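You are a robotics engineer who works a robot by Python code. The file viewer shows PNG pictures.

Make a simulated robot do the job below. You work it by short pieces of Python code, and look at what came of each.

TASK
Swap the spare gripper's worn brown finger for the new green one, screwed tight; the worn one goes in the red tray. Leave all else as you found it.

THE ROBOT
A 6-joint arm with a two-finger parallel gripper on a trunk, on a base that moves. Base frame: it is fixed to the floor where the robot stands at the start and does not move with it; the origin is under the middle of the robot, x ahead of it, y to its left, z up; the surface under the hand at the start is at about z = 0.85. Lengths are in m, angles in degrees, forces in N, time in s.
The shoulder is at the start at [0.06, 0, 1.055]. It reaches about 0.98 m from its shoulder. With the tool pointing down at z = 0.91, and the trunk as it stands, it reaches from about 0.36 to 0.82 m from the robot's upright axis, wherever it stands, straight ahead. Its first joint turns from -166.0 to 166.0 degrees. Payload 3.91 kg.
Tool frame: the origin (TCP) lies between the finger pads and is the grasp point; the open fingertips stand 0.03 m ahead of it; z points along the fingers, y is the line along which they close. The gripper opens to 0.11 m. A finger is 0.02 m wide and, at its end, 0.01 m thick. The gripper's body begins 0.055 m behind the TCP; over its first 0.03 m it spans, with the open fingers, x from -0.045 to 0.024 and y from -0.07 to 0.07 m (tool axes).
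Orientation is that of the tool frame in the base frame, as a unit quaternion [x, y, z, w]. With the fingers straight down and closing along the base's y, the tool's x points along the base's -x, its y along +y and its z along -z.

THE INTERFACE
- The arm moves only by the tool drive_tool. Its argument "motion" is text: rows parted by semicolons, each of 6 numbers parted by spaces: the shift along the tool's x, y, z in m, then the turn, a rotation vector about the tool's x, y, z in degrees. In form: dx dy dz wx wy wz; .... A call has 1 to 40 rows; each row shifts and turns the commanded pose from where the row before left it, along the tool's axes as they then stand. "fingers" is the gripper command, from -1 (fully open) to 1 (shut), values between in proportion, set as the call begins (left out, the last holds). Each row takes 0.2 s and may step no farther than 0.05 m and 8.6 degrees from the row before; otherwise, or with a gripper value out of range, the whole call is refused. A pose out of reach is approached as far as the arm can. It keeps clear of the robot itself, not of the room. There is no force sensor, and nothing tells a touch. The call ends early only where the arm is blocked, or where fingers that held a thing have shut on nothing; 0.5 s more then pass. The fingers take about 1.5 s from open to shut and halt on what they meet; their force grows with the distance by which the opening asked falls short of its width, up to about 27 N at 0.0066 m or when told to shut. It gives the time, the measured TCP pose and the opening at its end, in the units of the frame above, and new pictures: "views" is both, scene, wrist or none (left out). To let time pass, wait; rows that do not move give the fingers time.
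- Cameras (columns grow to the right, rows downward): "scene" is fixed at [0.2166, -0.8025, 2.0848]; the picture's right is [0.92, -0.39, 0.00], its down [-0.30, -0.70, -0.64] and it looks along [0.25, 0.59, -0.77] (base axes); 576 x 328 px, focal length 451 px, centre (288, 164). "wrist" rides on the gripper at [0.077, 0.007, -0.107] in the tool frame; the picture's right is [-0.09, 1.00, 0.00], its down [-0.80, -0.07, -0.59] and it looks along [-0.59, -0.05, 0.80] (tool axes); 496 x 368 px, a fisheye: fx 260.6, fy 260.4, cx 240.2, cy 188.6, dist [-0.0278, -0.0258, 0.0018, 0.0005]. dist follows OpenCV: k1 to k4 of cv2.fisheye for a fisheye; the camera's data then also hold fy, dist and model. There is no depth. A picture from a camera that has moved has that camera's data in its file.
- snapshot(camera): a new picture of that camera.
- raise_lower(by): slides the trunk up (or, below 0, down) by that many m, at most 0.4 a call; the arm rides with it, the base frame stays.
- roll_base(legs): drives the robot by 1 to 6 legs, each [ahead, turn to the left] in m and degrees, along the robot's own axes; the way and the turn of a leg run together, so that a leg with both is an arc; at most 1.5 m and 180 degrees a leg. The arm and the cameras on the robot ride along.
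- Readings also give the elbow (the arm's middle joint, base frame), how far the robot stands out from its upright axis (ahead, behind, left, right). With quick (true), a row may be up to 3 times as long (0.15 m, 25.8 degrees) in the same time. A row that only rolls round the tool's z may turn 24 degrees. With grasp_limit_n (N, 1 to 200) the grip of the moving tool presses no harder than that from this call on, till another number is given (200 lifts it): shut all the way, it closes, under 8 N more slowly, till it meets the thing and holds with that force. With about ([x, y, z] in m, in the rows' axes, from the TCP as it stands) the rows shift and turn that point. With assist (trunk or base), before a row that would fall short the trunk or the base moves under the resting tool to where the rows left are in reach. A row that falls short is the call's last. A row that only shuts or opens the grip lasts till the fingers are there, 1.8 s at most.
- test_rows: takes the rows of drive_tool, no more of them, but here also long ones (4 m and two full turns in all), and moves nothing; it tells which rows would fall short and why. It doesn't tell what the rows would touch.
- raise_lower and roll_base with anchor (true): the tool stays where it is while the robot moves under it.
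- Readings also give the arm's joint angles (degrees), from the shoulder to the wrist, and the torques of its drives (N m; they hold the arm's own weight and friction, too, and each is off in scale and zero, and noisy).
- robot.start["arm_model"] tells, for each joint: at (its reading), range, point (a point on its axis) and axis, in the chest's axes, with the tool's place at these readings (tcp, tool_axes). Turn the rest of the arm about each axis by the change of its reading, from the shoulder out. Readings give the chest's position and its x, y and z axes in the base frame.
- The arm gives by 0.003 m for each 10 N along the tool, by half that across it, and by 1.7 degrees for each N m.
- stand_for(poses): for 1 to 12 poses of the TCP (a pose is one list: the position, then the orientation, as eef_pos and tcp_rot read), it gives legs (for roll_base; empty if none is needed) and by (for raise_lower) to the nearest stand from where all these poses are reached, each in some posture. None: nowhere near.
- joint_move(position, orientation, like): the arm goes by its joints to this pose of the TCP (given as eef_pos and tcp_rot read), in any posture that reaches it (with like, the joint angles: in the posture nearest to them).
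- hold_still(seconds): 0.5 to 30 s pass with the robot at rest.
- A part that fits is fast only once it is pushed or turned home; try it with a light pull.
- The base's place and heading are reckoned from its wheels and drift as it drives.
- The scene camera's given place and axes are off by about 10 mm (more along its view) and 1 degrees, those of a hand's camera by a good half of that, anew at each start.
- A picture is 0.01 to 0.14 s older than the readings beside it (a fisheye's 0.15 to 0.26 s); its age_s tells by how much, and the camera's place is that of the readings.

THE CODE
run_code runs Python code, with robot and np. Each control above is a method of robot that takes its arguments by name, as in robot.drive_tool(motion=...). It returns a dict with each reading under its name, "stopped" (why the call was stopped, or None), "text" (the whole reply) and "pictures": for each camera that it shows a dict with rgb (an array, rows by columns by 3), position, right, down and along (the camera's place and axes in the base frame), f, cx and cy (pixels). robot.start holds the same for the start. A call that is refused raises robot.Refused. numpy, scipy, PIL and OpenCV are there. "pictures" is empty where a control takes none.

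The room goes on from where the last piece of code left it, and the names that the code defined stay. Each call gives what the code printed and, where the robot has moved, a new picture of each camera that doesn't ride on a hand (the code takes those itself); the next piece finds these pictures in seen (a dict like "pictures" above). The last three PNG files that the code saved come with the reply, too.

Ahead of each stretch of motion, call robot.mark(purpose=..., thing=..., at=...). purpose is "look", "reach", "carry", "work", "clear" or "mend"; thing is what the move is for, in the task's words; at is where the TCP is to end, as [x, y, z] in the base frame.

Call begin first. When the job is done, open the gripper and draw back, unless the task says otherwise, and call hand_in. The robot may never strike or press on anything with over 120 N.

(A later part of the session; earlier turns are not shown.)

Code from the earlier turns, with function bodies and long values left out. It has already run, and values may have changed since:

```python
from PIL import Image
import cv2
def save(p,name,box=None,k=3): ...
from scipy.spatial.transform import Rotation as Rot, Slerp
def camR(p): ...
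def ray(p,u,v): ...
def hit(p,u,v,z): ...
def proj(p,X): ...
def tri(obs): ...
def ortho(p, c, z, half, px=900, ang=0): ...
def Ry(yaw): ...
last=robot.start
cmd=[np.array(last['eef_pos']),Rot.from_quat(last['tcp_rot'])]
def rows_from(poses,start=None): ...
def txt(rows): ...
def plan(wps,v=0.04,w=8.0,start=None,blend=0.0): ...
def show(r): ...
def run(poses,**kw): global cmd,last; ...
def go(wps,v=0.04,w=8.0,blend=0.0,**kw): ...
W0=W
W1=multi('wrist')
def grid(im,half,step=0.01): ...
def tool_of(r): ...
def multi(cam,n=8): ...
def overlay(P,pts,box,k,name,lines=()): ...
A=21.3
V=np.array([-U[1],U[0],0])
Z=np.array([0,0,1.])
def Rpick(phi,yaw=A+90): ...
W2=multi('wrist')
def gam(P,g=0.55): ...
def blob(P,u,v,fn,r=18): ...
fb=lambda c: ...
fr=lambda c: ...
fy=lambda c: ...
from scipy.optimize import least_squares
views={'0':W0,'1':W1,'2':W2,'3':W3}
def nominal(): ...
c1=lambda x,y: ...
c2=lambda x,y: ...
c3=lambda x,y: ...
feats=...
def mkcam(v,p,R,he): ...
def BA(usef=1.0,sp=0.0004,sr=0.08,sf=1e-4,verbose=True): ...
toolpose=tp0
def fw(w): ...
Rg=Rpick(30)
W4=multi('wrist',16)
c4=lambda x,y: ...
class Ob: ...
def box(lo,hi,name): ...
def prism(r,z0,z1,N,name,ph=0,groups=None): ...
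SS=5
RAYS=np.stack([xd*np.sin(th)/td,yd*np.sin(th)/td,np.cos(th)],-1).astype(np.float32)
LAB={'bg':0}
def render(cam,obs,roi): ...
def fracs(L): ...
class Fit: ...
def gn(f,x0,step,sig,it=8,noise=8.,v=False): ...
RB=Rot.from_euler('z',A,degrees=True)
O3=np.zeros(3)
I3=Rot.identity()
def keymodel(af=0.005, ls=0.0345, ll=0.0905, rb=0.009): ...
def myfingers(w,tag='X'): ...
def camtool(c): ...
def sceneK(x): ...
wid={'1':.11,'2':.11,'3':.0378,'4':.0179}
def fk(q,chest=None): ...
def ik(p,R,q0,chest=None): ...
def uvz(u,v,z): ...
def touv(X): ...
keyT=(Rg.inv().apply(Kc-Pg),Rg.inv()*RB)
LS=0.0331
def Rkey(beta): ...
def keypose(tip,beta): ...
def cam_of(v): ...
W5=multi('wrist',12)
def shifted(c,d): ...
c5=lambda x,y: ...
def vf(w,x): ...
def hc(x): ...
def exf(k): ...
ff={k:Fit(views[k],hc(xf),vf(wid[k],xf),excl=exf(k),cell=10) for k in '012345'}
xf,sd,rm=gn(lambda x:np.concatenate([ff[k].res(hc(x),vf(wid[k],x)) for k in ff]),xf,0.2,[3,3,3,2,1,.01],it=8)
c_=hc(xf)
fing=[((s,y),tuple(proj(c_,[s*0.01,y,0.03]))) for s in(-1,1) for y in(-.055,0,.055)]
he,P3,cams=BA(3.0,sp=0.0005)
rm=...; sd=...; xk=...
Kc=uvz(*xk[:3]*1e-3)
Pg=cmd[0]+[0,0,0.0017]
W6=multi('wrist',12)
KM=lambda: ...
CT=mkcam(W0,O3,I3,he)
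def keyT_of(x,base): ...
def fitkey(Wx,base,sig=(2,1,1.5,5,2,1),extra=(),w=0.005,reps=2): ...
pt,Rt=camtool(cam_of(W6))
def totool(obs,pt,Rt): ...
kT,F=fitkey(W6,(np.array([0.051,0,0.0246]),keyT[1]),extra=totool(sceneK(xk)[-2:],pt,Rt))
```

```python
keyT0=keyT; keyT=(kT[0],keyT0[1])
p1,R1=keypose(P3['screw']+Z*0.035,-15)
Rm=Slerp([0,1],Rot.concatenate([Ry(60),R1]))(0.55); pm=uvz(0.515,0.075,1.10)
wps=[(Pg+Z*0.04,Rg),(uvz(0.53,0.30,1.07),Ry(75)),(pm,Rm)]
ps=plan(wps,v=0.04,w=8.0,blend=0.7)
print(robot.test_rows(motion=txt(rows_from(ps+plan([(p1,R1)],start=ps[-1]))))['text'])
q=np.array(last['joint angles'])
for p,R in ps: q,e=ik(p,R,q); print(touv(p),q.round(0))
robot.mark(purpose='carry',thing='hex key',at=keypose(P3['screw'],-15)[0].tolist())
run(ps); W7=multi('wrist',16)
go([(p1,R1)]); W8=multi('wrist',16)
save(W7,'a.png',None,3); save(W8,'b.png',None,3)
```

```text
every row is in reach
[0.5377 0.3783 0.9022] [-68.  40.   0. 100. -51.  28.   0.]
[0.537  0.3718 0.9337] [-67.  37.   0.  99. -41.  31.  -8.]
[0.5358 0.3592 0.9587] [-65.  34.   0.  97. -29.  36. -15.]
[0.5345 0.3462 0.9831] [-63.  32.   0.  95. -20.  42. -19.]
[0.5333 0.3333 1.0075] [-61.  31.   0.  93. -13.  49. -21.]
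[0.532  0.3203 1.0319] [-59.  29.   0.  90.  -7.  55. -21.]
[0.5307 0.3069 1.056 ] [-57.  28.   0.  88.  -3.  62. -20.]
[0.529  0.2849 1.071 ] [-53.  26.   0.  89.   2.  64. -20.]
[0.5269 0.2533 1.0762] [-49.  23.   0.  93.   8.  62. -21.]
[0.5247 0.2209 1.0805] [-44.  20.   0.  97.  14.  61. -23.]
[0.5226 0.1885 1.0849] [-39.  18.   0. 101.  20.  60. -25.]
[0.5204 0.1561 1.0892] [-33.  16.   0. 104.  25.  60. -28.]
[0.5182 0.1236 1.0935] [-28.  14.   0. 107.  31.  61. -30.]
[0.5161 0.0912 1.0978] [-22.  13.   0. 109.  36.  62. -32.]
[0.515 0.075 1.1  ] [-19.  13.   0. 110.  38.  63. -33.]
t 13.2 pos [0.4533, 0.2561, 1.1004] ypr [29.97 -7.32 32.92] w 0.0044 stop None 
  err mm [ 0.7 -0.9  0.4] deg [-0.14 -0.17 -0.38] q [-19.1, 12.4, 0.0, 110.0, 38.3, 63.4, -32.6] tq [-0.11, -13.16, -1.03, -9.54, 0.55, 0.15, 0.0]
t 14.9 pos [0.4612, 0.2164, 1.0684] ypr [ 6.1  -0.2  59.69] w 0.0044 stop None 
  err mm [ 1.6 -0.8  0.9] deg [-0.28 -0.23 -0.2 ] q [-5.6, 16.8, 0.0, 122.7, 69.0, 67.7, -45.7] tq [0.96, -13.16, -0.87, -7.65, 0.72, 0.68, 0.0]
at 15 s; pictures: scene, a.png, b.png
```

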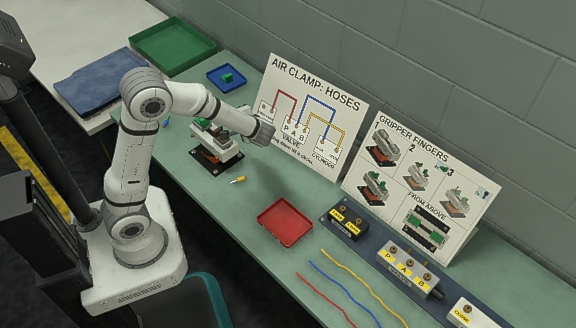

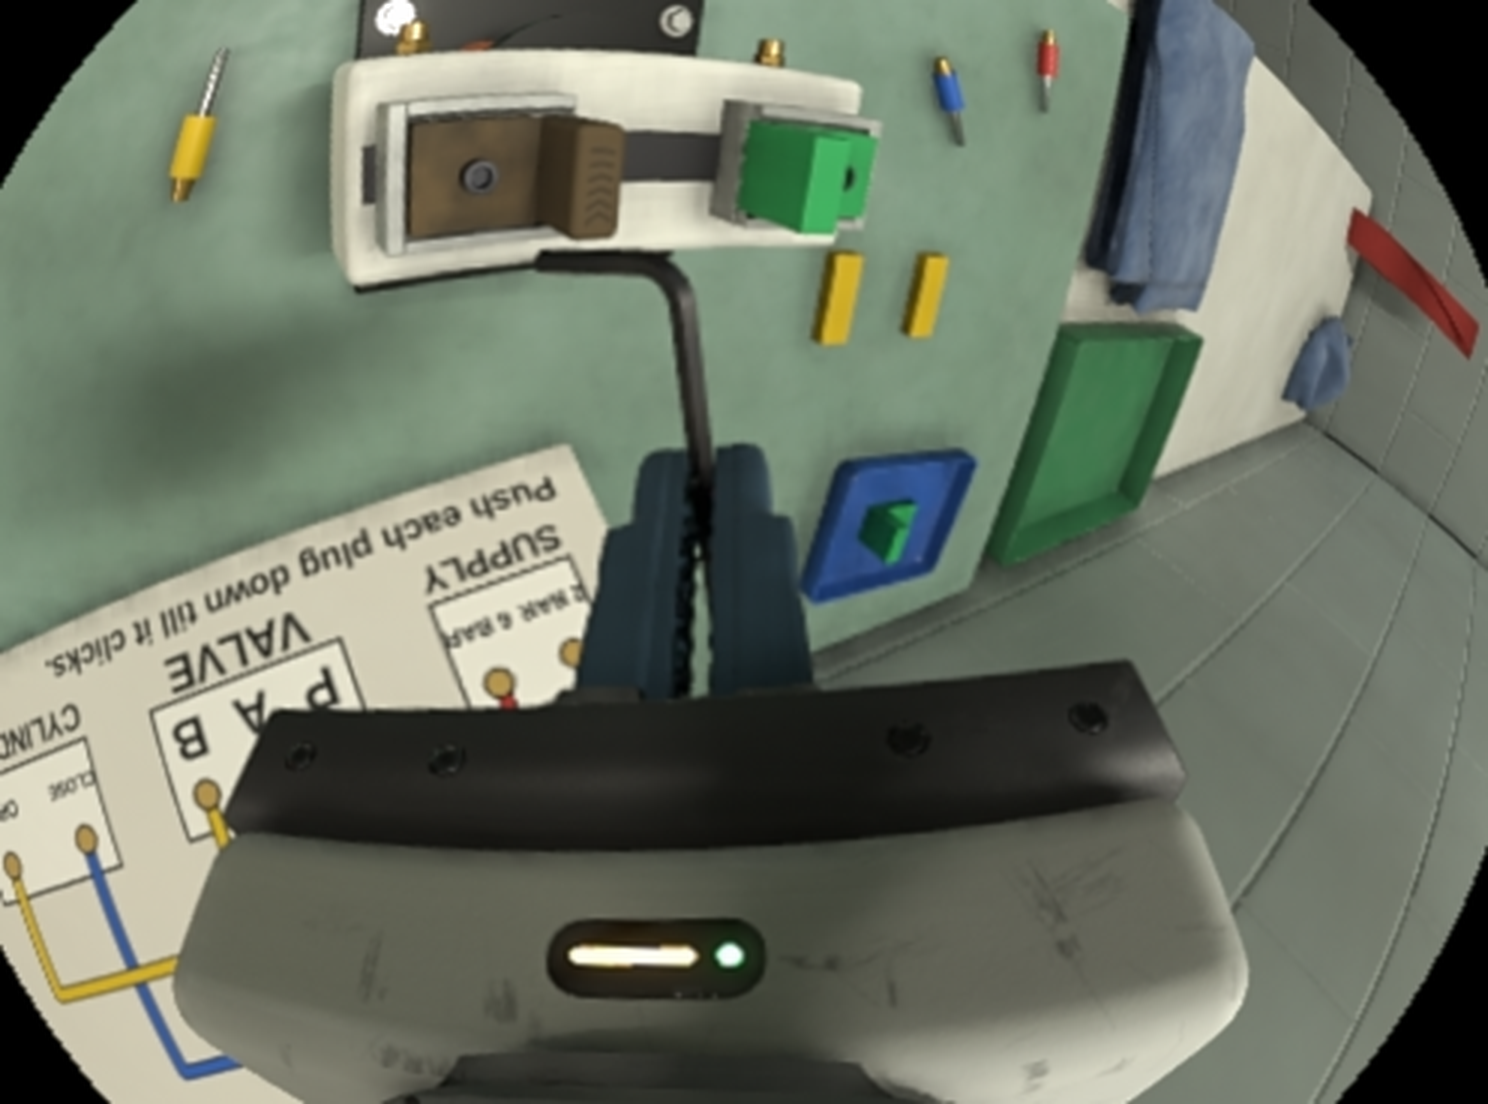

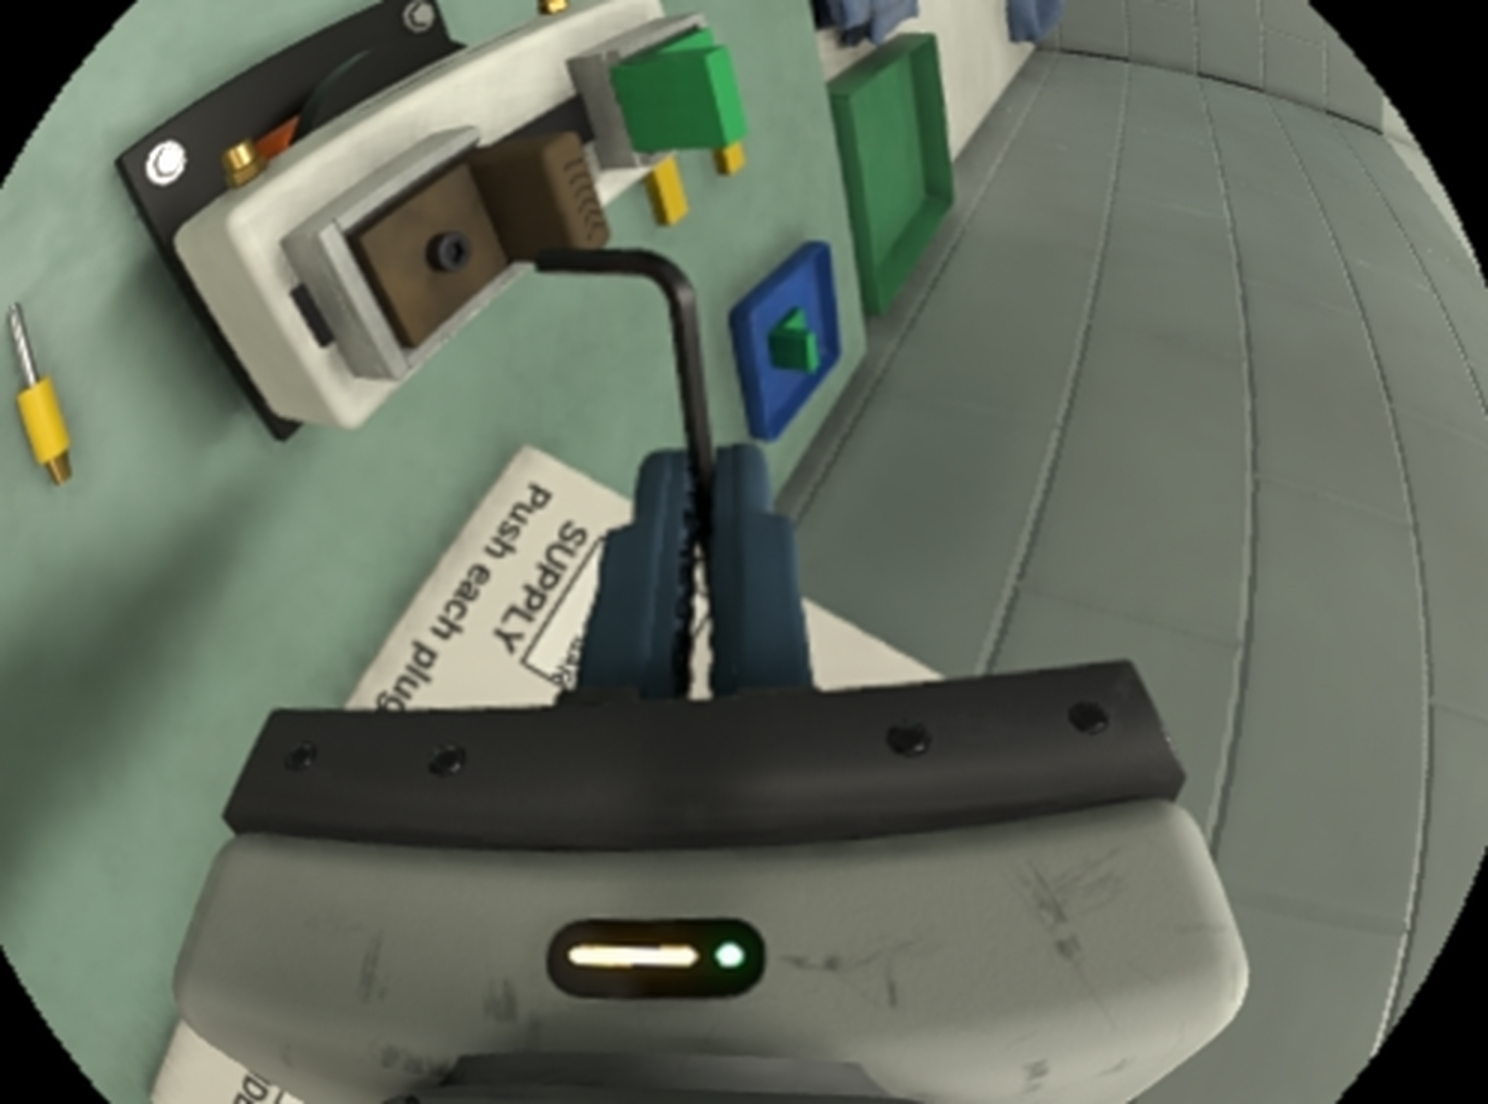

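```python
W8=multi('wrist',40)
save(gam(W7),'a.png',(110,20,220,100),12); save(gam(W8),'b.png',(85,35,215,135),10)
def st(im,lo=10,hi=110): return ((im.astype(float)-lo)*255/(hi-lo)).clip(0,255).astype(np.uint8)
SC=P3['screw']
Image.fromarray(np.hstack([st(ortho(c,SC,SC[2],0.01,500,A)) for c in (cams['1'],cam_of(W7),cam_of(W8))])).save('c.png')
```

```text
at 15 s; pictures: a.png, b.png, c.png
```

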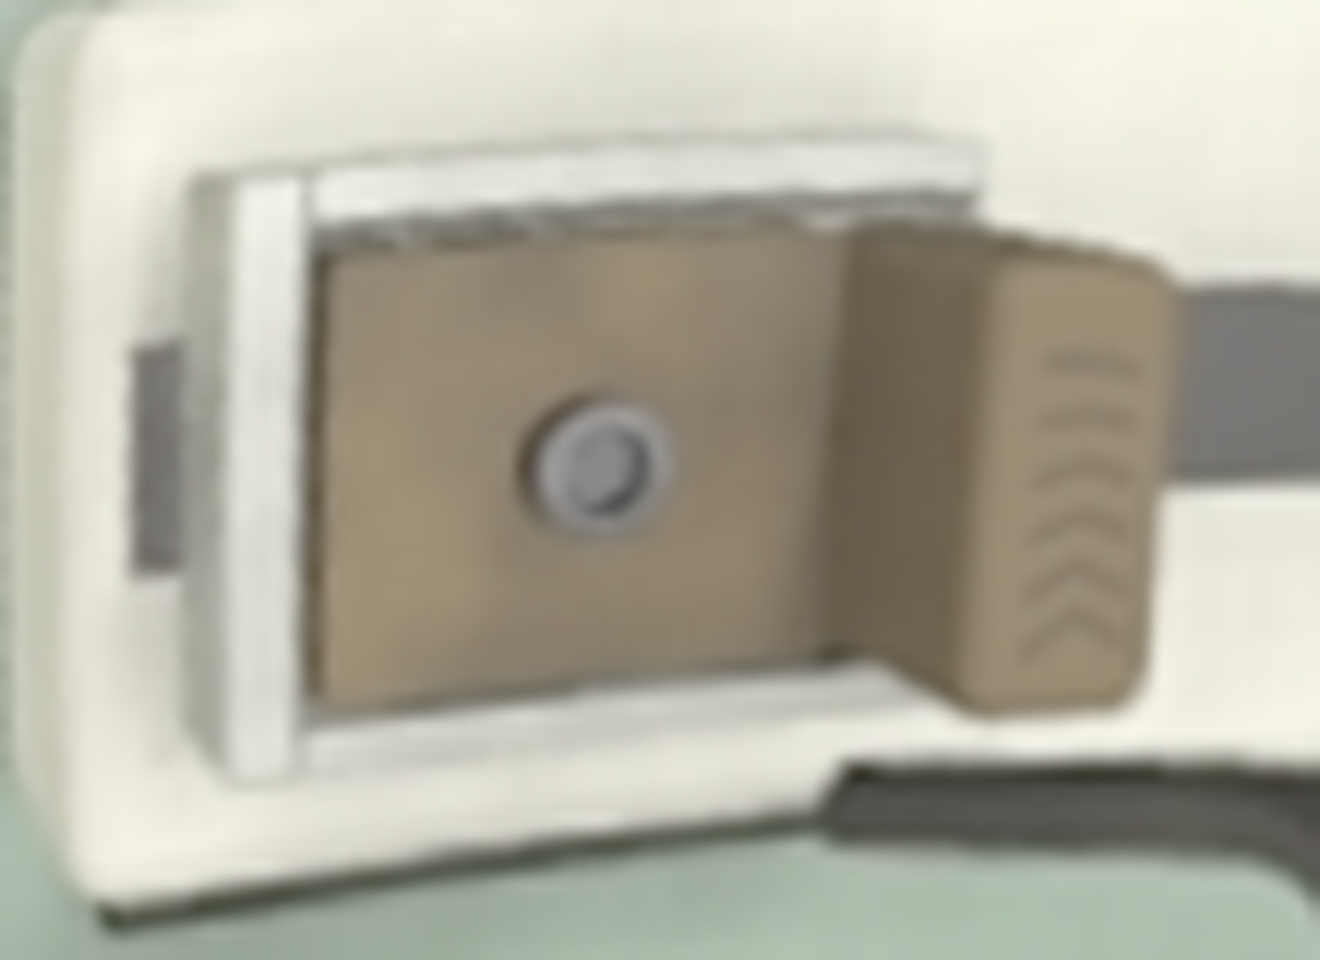

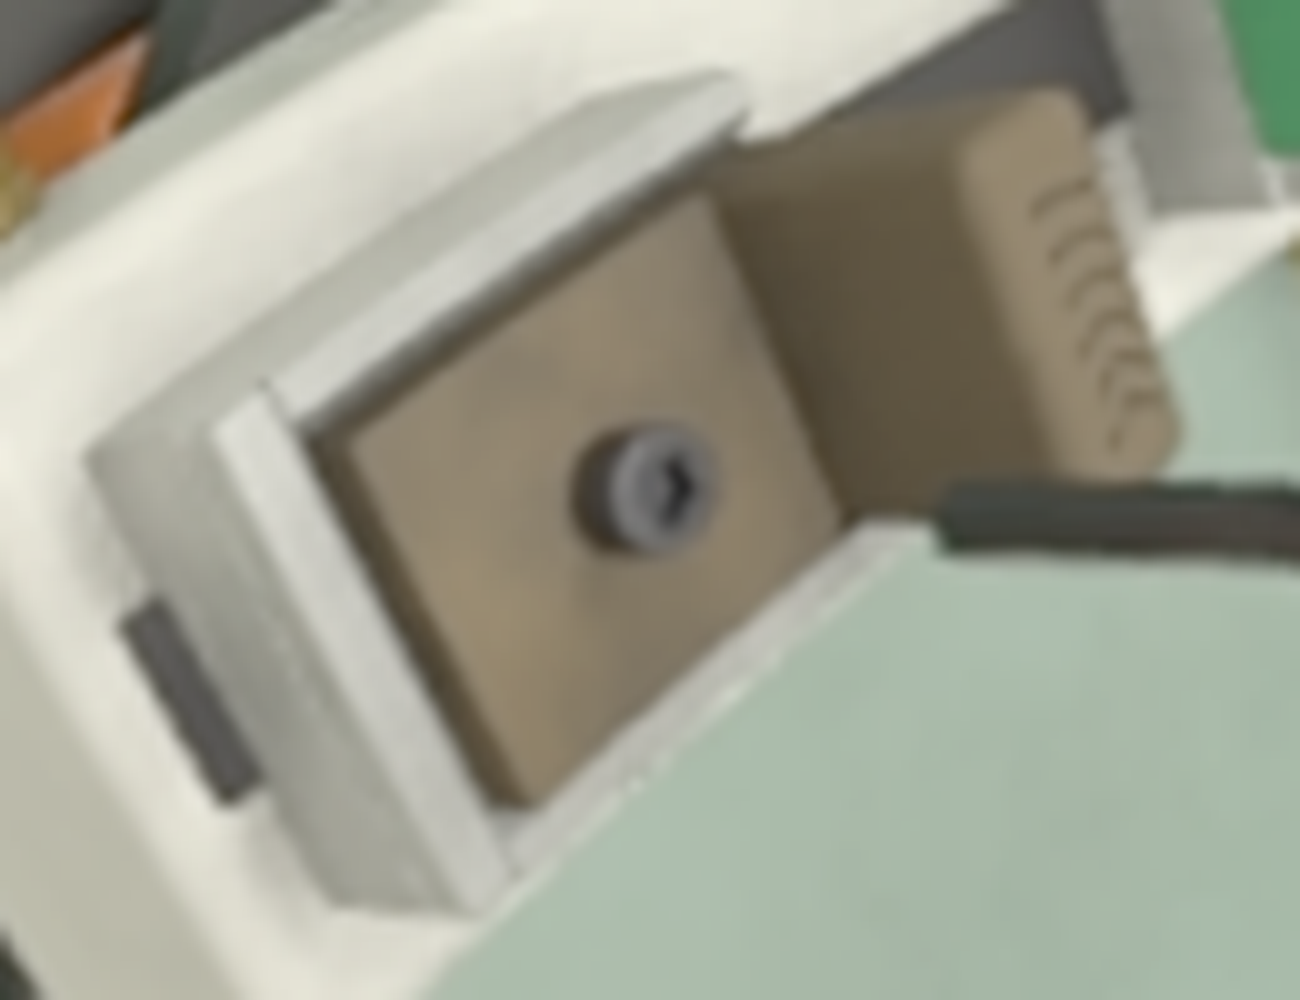

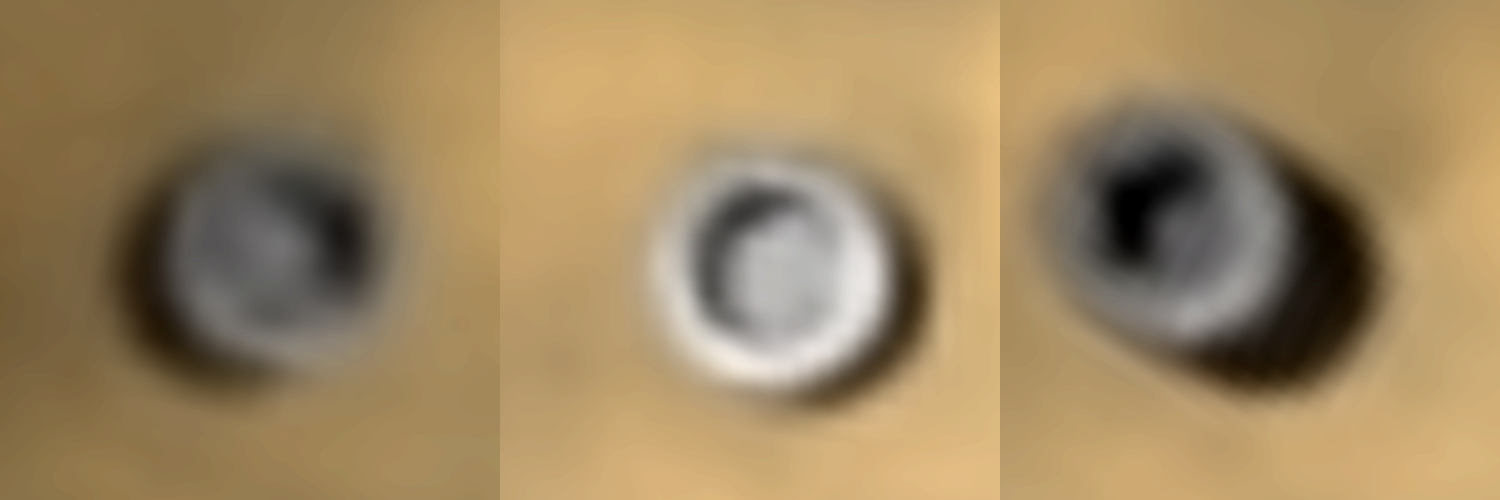

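```python
views['7']=W7; views['8']=W8
for n,uv in dict(yel=blob(W7,193/3,146/3,fy),blue=blob(W7,949/3,93/3,fb),red=blob(W7,1047/3,61/3,fr),cardc=(569/3,443/3),screw=(110+603/12,20+468/12)).items(): feats[n]['7']=uv
for n,uv in dict(cardc=(527/3,444/3),screw=(85+663/10,35+487/10),bolt=(165.5/3,162/3),yel=blob(W8,44/3,421/3,fy,22)).items(): feats[n]['8']=uv
feats['c6bar']={'1':blob(W1,657/3,671/3,fy,9),'2':blob(W2,91/3,297/3,fy,9),'7':blob(W7,499/3,683/3,fy,9)}
feats['cB']={'0':blob(W0,1019/2.5,497/2.5,fy,4),'7':(206/3,793/3)}; del feats['cB']
feats['bolt2']={'1':(825/3,46/3),'7':(676/3,20.5/3),'8':(419/3,14/3)}
feats['fo1']={'1':(130+215/12,35+408/12),'7':(110+330/12,20+258/12),'8':(85+350/10,35+437/10),'0':(350+868/8,410/8)}
feats['fo2']={'1':(130+292/12,35+772/12),'7':(110+322/12,20+708/12),'8':(85+530/10,35+808/10),'0':(350+900/8,572/8)}
he,P3,cams=BA(3.0,sp=0.0006,sr=0.1); print(touv(P3['screw']),touv(P3['fo1']),touv(P3['fo2']))
def tf(s,p,R):
    n=R.apply(s.n); o=Ob(n,s.d+n@p,s.lab,R.apply(s.vx)+p)
    if getattr(s,'hole',None) is not None: o.hole=s.hole.tf(p,R)
    return o
Ob.tf=tf
def render(cam,obs,roi):
    x0,y0,x1,y1=roi; D=RAYS[y0*SS:y1*SS,x0*SS:x1*SS]; M=camR(cam); o=np.array(cam['position'])
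    L=np.zeros(D.shape[:2],np.int32); T=np.full(D.shape[:2],9,np.float32)
    def io(b,d):
        den=d@(b.n@M).T.astype(np.float32); num=(b.d-b.n@o).astype(np.float32); t=num/np.where(den==0,1e-12,den)
        return np.where(den<0,t,-9),np.where(den>0,t,9),np.array([LAB.setdefault(l,len(LAB)) for l in b.lab])
    for b in obs:
        uv=proj(cam,b.vx); a0=np.maximum(np.floor(uv.min(0)-2-[x0,y0]).astype(int),0)*SS; a1=np.maximum(np.ceil(uv.max(0)+2-[x0,y0]).astype(int),0)*SS
        sl=(slice(a0[1],a1[1]),slice(a0[0],a1[0])); d=D[sl]
        if d.size==0: continue
        ti,to,ids=io(b,d); lab=ids[ti.argmax(-1)]; tin=ti.max(-1); tout=to.min(-1)
        if getattr(b,'hole',None) is not None:
            hi,ho,hid=io(b.hole,d); h1=ho.min(-1); k=(hi.max(-1)<tin)&(h1>tin); lab=np.where(k,hid[ho.argmin(-1)],lab); tin=np.where(k,h1,tin)
        m=(tin<tout)&(tin>0)&(tin<T[sl]); T[sl][m]=tin[m]; L[sl][m]=lab[m]
    return L
def screwhead(ang,r=5,h=6,af=5.1,dep=3.3):
    b=prism(r*1e-3,-h*1e-3,0,24,'s',0,8); b.hole=prism(af/2*1e-3,-dep*1e-3,0.001,6,'sh',ang+30); return b
def mm(lo,hi,n): return box(np.array(lo)*1e-3,np.array(hi)*1e-3,n)
def jaw(j):
    # origin: screw axis at the top of the finger's foot
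    wi,wo,zt,zb,vi,vo,ve,zf=j
    return [mm([-wo,vi,zb],[-wi,ve,zt],'ja'),mm([wi,vi,zb],[wo,ve,zt],'jb'),mm([-wo,vo,zb],[wo,vi,zt],'jc'),mm([-wi,vi,zb],[wi,ve,zf],'jd'),mm([-35,-30,zb-50],[35,152,zb],'body'),mm([-9,-26,zb-1],[9,140,zb+.1],'slot')]
def finger(g,tag='b'):
    hw,v0,v1,v2,h,t=g
    return [mm([-hw,v0,-t],[hw,v2,0],tag+'a'),mm([-hw,v1,0],[hw,v2,h],tag+'u')]
def frameG(x): return uvz(*np.array(x[:3])*1e-3),RB*Rot.from_euler('z',x[3],degrees=True)
def sceneG(x):
    o=[screwhead(x[4],x[5],x[6],x[7],x[8]).tf(Z*x[6]*1e-3,I3)]+finger(np.r_[x[9:14],10])+jaw(np.r_[x[14:21],-10])
    return [b.tf(*frameG(x)) for b in o]
s_=touv(P3['screw'])*1e3
xg=np.array([s_[0],s_[1],s_[2]-6,0,0,5,6,5.1,3.3, 16,-17,17,31,28, 17,21,-3,-20,-18,-22,31])
for k,n in zip('178','abc'):
    F=Fit(views[k],cams[k],sceneG(xg)[:-2]); F.res(cams[k],sceneG(xg)); Image.fromarray(F.pic(8)).save(n+'.png')
```

```text
0 rms 0.22 []
1 rms 0.26 [('fo2', array([-0.1, -1.3]))]
2 rms 0.25 [('mark', array([0.8, 0.4]))]
3 rms 0.2 [('ghole', array([ 0.1, -0.8]))]
4 rms 0.18 []
5 rms 0.17 []
7 rms 0.27 []
8 rms 0.18 []
fingers [[0.0, 0.0], [-0.0, 0.0], [0.1, -0.0], [0.0, 0.0], [-0.0, -0.0], [0.0, -0.1]]
he mm [ 7.8771  5.5851 -9.4094] +- [0.2996 0.2713 0.55  ] deg [0.3553 0.2149 0.4312] [0.0762 0.1063 0.0626] f 9.025878543640128e-07 fg [-0.033   0.0696] cost 85.86053523091023
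[[ 0.26 -0.17  0.44  0.    0.   -0.  ]
 [ 0.26 -0.79 -0.08 -0.08 -0.08  0.04]
 [-0.46  0.26 -0.09  0.17 -0.01 -0.11]
 [ 0.24  0.43 -0.44 -0.03  0.02 -0.1 ]
 [ 0.34 -0.77  0.41  0.02  0.19 -0.14]
 [-0.21  0.31  0.51  0.03  0.01 -0.  ]
 [-0.79  2.71 -0.02 -0.24 -0.14  0.67]
 [ 0.23 -0.66 -0.81  0.09  0.02  0.04]]
[0.4629 0.0692 0.9903] [0.4467 0.0517 0.9845] [0.4789 0.0512 0.9843]
at 15 s; pictures: a.png, b.png, c.png
```

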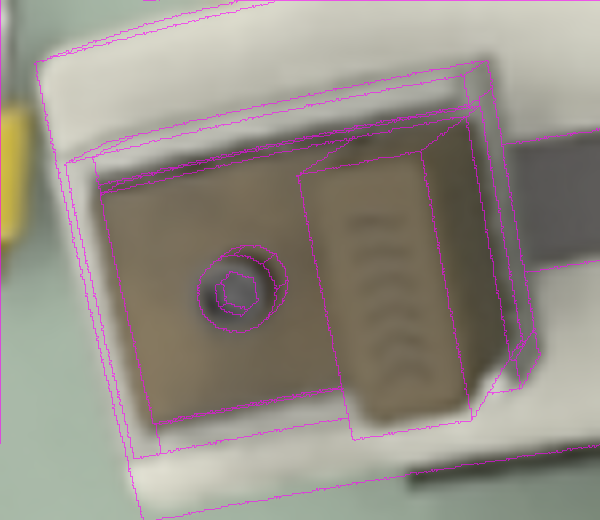

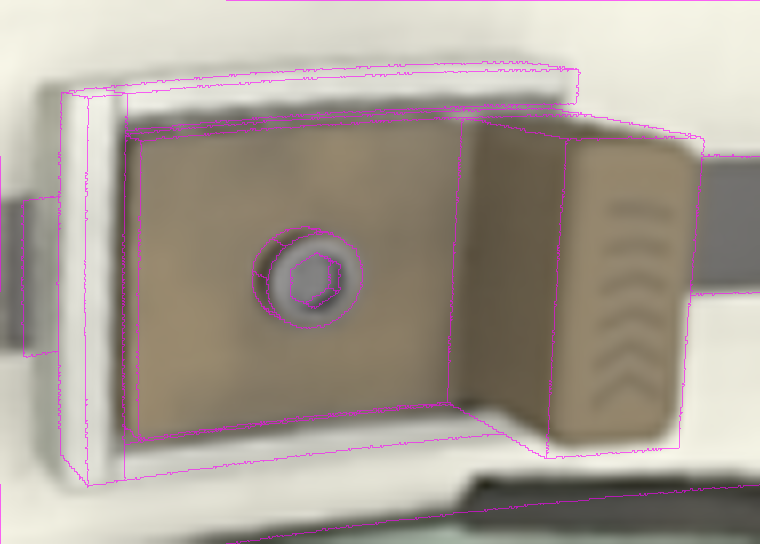

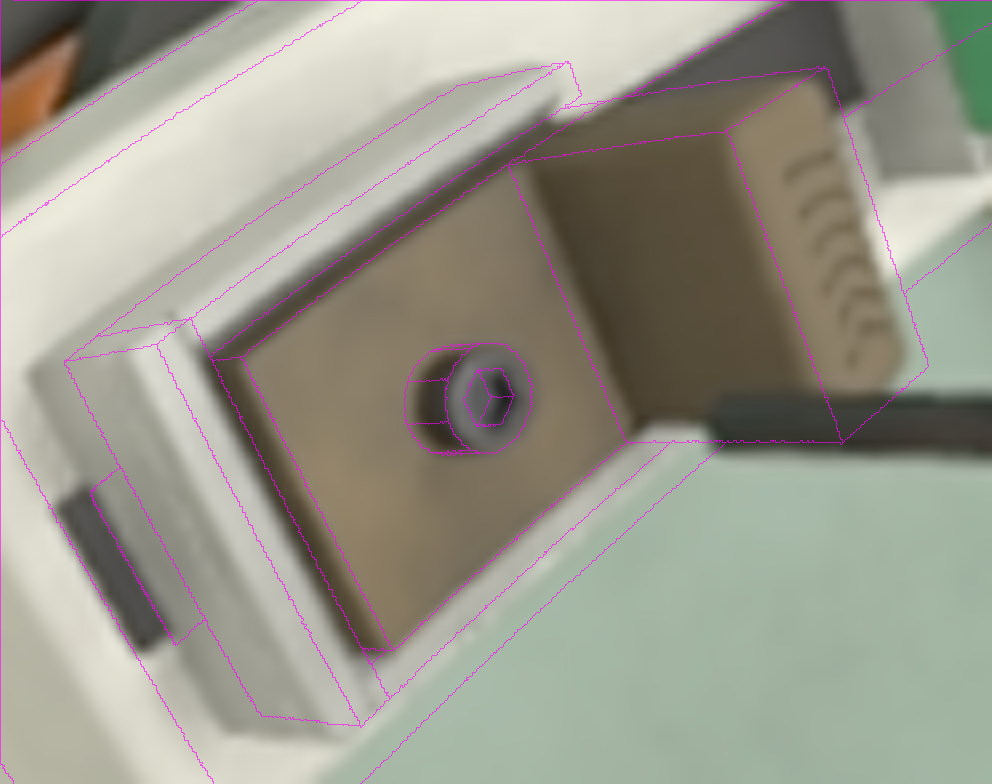

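```python
import inspect
loose={'7':8,'1':2,'2':2,'3':2,'8':2,'4':1.5}
def BA(usef=3.0,sp=0.0005,sr=0.08,sf=1e-4,verbose=True):
    names=list(feats); vs=list(views); lw=np.array([loose.get(k,1) for k in vs])[:,None]
    X0=[tri([(views[k],*uv) for k,uv in feats[n].items()])[0] for n in names]
    tp={k:toolpose(views[k]) for k in vs}
    ob={k:([i for i,n in enumerate(names) if k in feats[n]],np.array([feats[n][k] for n in names if k in feats[n]])) for k in vs}
    def unpack(x):
        he=x[:7]; fg=x[7:9]; d=x[9:9+6*len(vs)].reshape(-1,6); X=x[9+6*len(vs):].reshape(-1,3)
        return he,fg,d,X,{k:mkcam(views[k],tp[k][0]+d[i,:3],Rot.from_rotvec(d[i,3:])*tp[k][1],he) for i,k in enumerate(vs)}
    def res(x,v=False):
        he,fg,d,X,cams=unpack(x); r=[]
        for k in vs:
            e=proj(cams[k],X[ob[k][0]])-ob[k][1]; r.append(e.ravel()/0.3)
            if v: print(k,'rms',e.std().round(2),[(names[i],q.round(1)) for i,q in zip(ob[k][0],e) if np.abs(q).max()>0.7])
        e=proj(mkcam(W0,O3,I3,he),[[s*(0.01+fg[0]),y,0.03+fg[1]] for (s,y),uv in fing])-np.array([uv for _,uv in fing]); r.append(usef*e.ravel()/0.5)
        return np.concatenate(r+[he[:3]/0.006,he[3:6]/0.012,he[6:]/sf,fg/0.0003,(d[:,:3]/lw).ravel()/sp,(d[:,3:]/lw).ravel()/np.radians(sr)])
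    s=least_squares(res,np.r_[np.zeros(9+6*len(vs)),np.ravel(X0)],loss='soft_l1',f_scale=2,x_scale=1e-3)
    he,fg,d,X,cams=unpack(s.x)
    if verbose: res(s.x,True); print('he mm',he[:3]*1e3,'deg',np.degrees(he[3:6]),'cost',s.cost); print(np.c_[d[:,:3]*1e3,np.degrees(d[:,3:])].round(2))
    return he,dict(zip(names,X)),cams
he,P3,cams=BA(); CT=mkcam(W0,O3,I3,he)
s_=touv(P3['screw'])*1e3; print(s_)
xg=np.array([s_[0],s_[1],s_[2]-6,0,0,5,6,5.4,3.3, 16,-17.5,18.5,31,28, 17,21.5,-4,-22,-19.5,-24,30.5])
def Xkey(c,kT):
    o=[b.tf(*kT).tf(*camtool(c)) for b in KM()]
    for b in o: b.lab=['X']*len(b.lab)
    return o
def roi_of(c,obs,m=7):
    uv=np.concatenate([proj(c,b.vx) for b in obs]); return (max(0,int(uv[:,0].min())-m),max(0,int(uv[:,1].min())-m),min(496,int(uv[:,0].max())+m+1),min(368,int(uv[:,1].max())+m+1))
for rep in range(3):
    fg_={k:Fit(views[k],cams[k],sceneG(xg)+(Xkey(cams[k],keyT) if k!='1' else []),roi=roi_of(cams[k],sceneG(xg)[:-2]),only=('s0','s1','s2','s3','s4','s5','s6','s7','st','sh','ba','bu','j'),cell=10) for k in '178'}
    xg,sd,rm=gn(lambda x:np.concatenate([fg_[k].res(cams[k],sceneG(x)) for k in fg_]),xg,np.r_[[.2]*4,3,[.2]*16],np.r_[[2]*4,20,[2]*16],it=3); print(xg.round(2),rm)
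for k,n in zip('78','ab'): fg_[k].res(cams[k],sceneG(xg)); Image.fromarray(fg_[k].pic(10)).save(n+'.png')
kT,F=fitkey(W7,keyT); print(kT[0]); kT,F=fitkey(W8,keyT,extra=totool(sceneG(xg),*camtool(cams['8']))); print(kT[0]); Image.fromarray(F.pic(8)).save('c.png')
```

```text
0 rms 0.21 []
1 rms 0.26 [('fo2', array([-0. , -1.2]))]
2 rms 0.24 [('r1b', array([0.3, 0.7])), ('mark', array([0.7, 0.4]))]
3 rms 0.17 []
4 rms 0.14 []
5 rms 0.16 []
7 rms 0.14 []
8 rms 0.16 []
he mm [ 8.0657  5.3917 -9.4326] deg [0.2989 0.1516 0.4014] cost 54.54373493351922
[[ 0.18  0.06  0.27  0.01  0.01  0.01]
 [-0.04 -0.7  -0.55 -0.14 -0.15  0.05]
 [-0.71  0.02 -0.05  0.13 -0.09 -0.14]
 [ 0.29  0.54 -0.88 -0.07 -0.02 -0.15]
 [ 0.37 -0.8   0.04  0.02  0.14 -0.13]
 [-0.2   0.29  0.23  0.02  0.01 -0.  ]
 [-1.7   3.84 -0.08 -0.45 -0.37  0.86]
 [-0.06 -0.17 -0.67  0.09 -0.03  0.16]]
[462.7094  69.5931 990.5715]
[462.64  69.42 985.26  -0.11  -1.27   4.68   6.02   6.52   3.99  15.97
 -17.49  18.35  31.23  26.78  17.43  21.92  -4.25 -22.93 -19.45 -24.21
  30.9 ] 6.358368101145645
[462.75  69.22 985.4   -0.15  -0.19   4.5    6.2    6.69   4.36  15.88
 -17.29  18.63  31.46  26.07  18.    22.08  -4.1  -23.32 -19.28 -23.92
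  31.4 ] 5.337111833620264
[462.77  69.08 984.7   -0.23  -1.04   4.33   6.93   6.9    4.42  15.47
 -17.13  18.97  31.73  26.38  18.39  22.1   -3.35 -22.9  -19.08 -23.84
  31.86] 4.6413004525632555
key fit [ 0.1333 -0.5286 -0.6599  0.3693  0.0839  0.2314] [0.0303 0.0265 0.0929 0.147  0.1352 0.0629] 7.612208360316815
[0.0513 0.0004 0.0231]
key fit [-0.2445 -0.688   0.5272  0.6948  1.0044  0.2412] [0.0448 0.0293 0.1365 0.1595 0.1677 0.0667] 2.6838775612679764
[0.0509 0.0003 0.0243]
at 15 s; pictures: a.png, b.png, c.png
```

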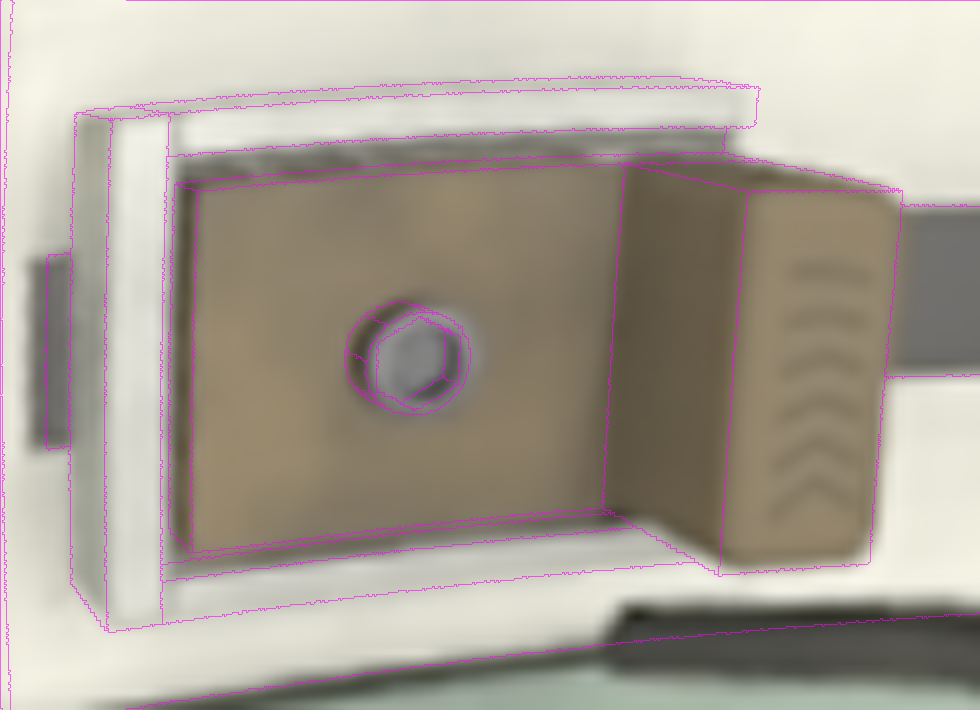

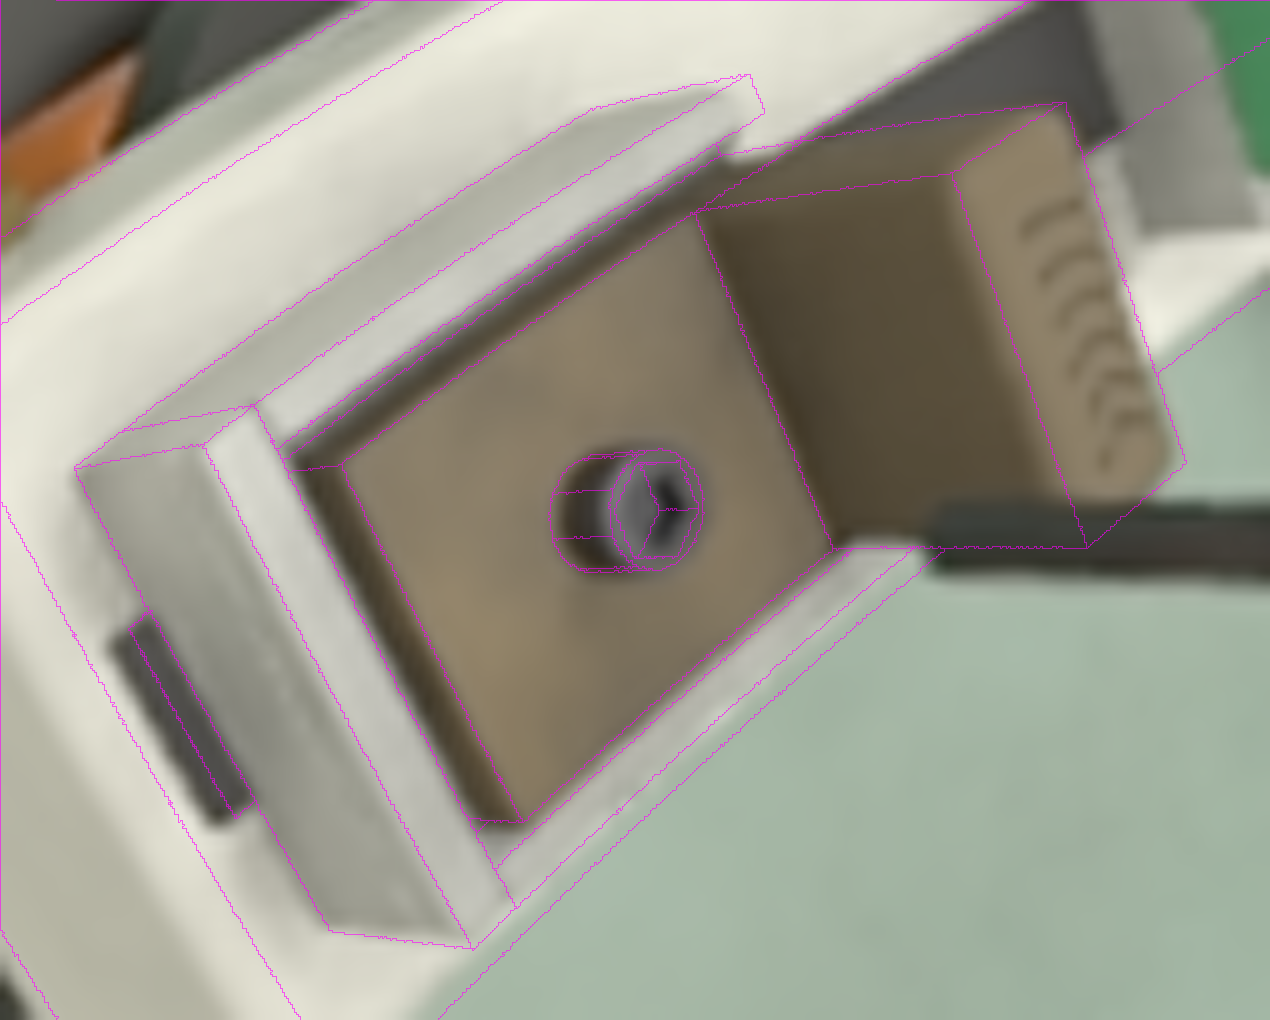

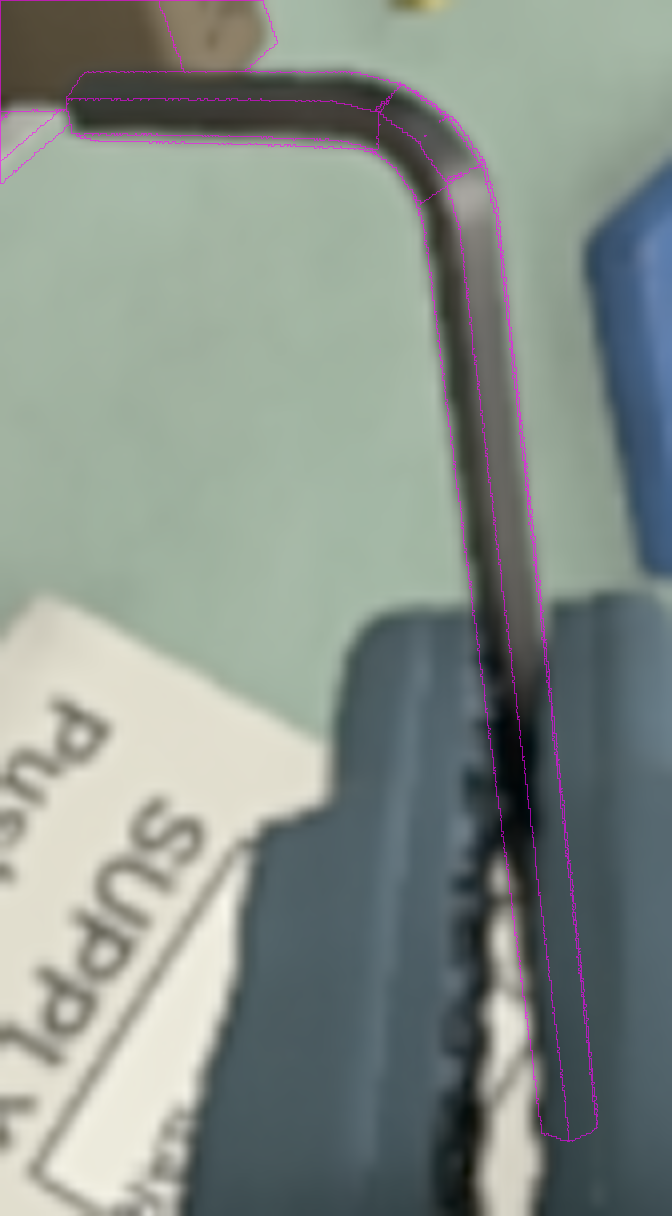

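```python
PSF=[0.7,1.2,0.5,1.25,1.0]
def blurY(f):
    g=cv2.GaussianBlur(f,(0,0),PSF[0]); return g*(1+PSF[2])-PSF[2]*cv2.GaussianBlur(g,(0,0),PSF[1])
def _res(s,cam,obs,F=None):
    if F is None: s.L=render(cam,obs,s.roi); F=s.F=fracs(s.L)
    out=[]
    for ch,wt in (([0],1),([1,2],s.wc)):
        B=np.stack([(blurY(f) if ch==[0] else cv2.GaussianBlur(f,(0,0),PSF[3]))[s.m] for f in F.values()],-1).astype(float); y=s.I[s.m][:,ch]
        if ch==[0]: y2=(y.clip(0)/100)**PSF[4]; y=y2*y.std()/y2.std()
        y=y-y.mean(0)
        c=np.linalg.solve(B.T@B+0.05*np.eye(B.shape[1]),B.T@y); r=y-B@c
        for ix in s.cells:
            b=B[ix]; r[ix]-=b@np.linalg.solve(b.T@b+1.5*np.eye(b.shape[1]),b.T@r[ix])
        out.append(wt*r.ravel())
    return np.concatenate(out)
Fit.res=_res
for rep in range(3):
    kT,F=fitkey(W8,keyT,extra=totool(sceneG(xg),*camtool(cams['8'])),reps=1)
    def f(p):
        PSF[:]=list(p); return F.res(None,None,F.F)
    s=least_squares(f,list(PSF),diff_step=0.02,bounds=([.3,.5,0,.5,.8],[2,3,3,3,2.4])); print(s.x,s.fun.std()); PSF[:]=list(s.x)
print(W8['rgb'][120,220:242,1].round(0),W4['rgb'][66:86,205,1].round(0))
```

```text
key fit [-0.1777 -0.6629  0.2168  0.5342  1.3043  0.2348] [0.0417 0.0266 0.1232 0.1719 0.1693 0.0621] 2.775279714708214
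[0.8612 3.     0.7591 1.2635 1.1967] 2.4093025236932863
key fit [-0.1841 -0.641   0.0451  0.5845  1.2078  0.2994] [0.0438 0.0309 0.1499 0.1645 0.1893 0.0646] 2.3679363020445714
[0.8659 3.     0.7329 1.2696 1.2218] 2.365633606332342
key fit [-0.1331 -0.6315 -0.1473  0.5662  1.3381  0.2923] [0.049  0.0313 0.1488 0.1777 0.1937 0.0667] 2.375461975451605
[0.856  3.     0.7225 1.2686 1.2571] 2.3736216807760995
[148. 148. 149. 149. 137.  81.  31.  22.  27.  46.  58.  58.  59.  79.
 107. 129. 130. 127. 122. 116. 112. 111.] [ 86.  90. 114. 137. 140. 138. 129. 100.  45.  27.  34.  35.  34.  49.
  94. 136. 153. 155. 155. 157.]
at 15 s; pictures: none, as the robot has not moved
```

```python
PSF[:]=[0.83,2.2,0.65,1.27,1.2]
xg=np.array([462.75,69.3,985,-.15,0,5,6,5.5,3.5, 16,-17.5,18.5,31.3,26.5, 17.5,22,-4,-23,-19.3,-24,31]); xg0=xg.copy()
ONLY=('s0','s1','s2','s3','s4','s5','s6','s7','st','sh','ba','bu','j')
fg_={k:Fit(views[k],cams[k],sceneG(xg)+(Xkey(cams[k],keyT) if k!='1' else []),roi=roi_of(cams[k],sceneG(xg)[:-2]),only=ONLY,cell=10) for k in '178'}
xg,sd,rm=gn(lambda x:np.concatenate([fg_[k].res(cams[k],sceneG(x)) for k in fg_]),xg,np.r_[[.2]*4,3,[.2]*16],np.r_[[2]*4,20,.03,.05,.2,.5,[.5]*12],it=6); print(xg.round(2),rm)
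keyT=(np.array([0.0510,0.0003,0.0237]),Rot.from_rotvec(np.radians([0.4,0.4,0.25]))*keyT0[1])
SC=uvz(*xg[:3]*1e-3)+Z*0.006
def gos(wps,hold=1,v=0.04,w=8.0,blend=0.0,**kw):
    ps=plan(wps,v,w,blend=blend); return run(ps+[ps[-1]]*hold,**kw)
bias=np.array([0.001,-0.0003,0.0003])
p,R=keypose(SC+Z*0.004,-1); gos([(p-bias,R)],v=0.012,w=5)
W9=multi('wrist',24)
def locate(Wx,scene,extra=lambda c:[],roi=None,sig=(2,2,0.7),only=ONLY,name=None,k=10,c=None):
    c=c or cam_of(Wx); d=np.zeros(3)
    for rep in range(2):
        c1=shifted(c,d); ob=lambda cc:scene+extra(cc)
        F=Fit(Wx,c1,ob(c1),roi=roi or roi_of(c1,scene[:-2]),only=only,cell=10)
        d0=d; dd,sd,rm=gn(lambda e:np.r_[F.res(shifted(c,d0+e),ob(shifted(c,d0+e)))],[0,0,0],0.2,sig,it=5,noise=25); d=d0+dd
    if name: Image.fromarray(F.pic(k)).save(name)
    print('cam shift',d.round(2),sd.round(2),round(rm,2)); return shifted(c,d)
held=lambda c:[b.tf(*keyT).tf(*camtool(c)) for b in KM()]
c9=locate(W9,sceneG(xg),held,name='a.png')
def tip_of(c,kT): p,R=camtool(c); return p+R.apply(kT[0]+kT[1].apply([LS,0,0]))
kT,F=fitkey(W9,keyT,sig=(1,.3,.2,.5,.3,.5),extra=totool(sceneG(xg),*camtool(c9)))
print('tip - socket (u,v,z) mm',touv(tip_of(c9,kT)-SC)*1e3)
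save(gam(W9),'b.png',(140,55,230,125),14)
```

```text
[462.77  69.13 985.07  -0.23  -0.96   4.94   6.06   6.02   2.96  15.51
 -17.22  18.91  31.4   26.04  18.43  22.08  -3.67 -23.95 -19.22 -23.94
  31.7 ] 4.86705663900019
t 16.1 pos [0.4607, 0.2309, 1.0392] ypr [20.01 -0.2  60.44] w 0.0044 stop None 
  err mm [ 0.7  0.1 -0.5] deg [-0.04  0.22 -0.07] q [-7.8, 24.7, 0.0, 116.0, 62.0, 74.5, -50.3] tq [1.12, -15.63, -0.71, -7.79, 0.75, 0.72, 0.02]
cam shift [-0.46 -1.08  0.02] [0.04 0.09 0.1 ] 5.98
key fit [-0.0726 -0.071   0.4275  0.2855  0.6043 -0.1251] [0.0681 0.0281 0.13   0.2634 0.2154 0.0631] 3.094284198091393
tip - socket (u,v,z) mm [-0.3845 -0.4343  3.2321]
at 16 s; pictures: scene, a.png, b.png
```

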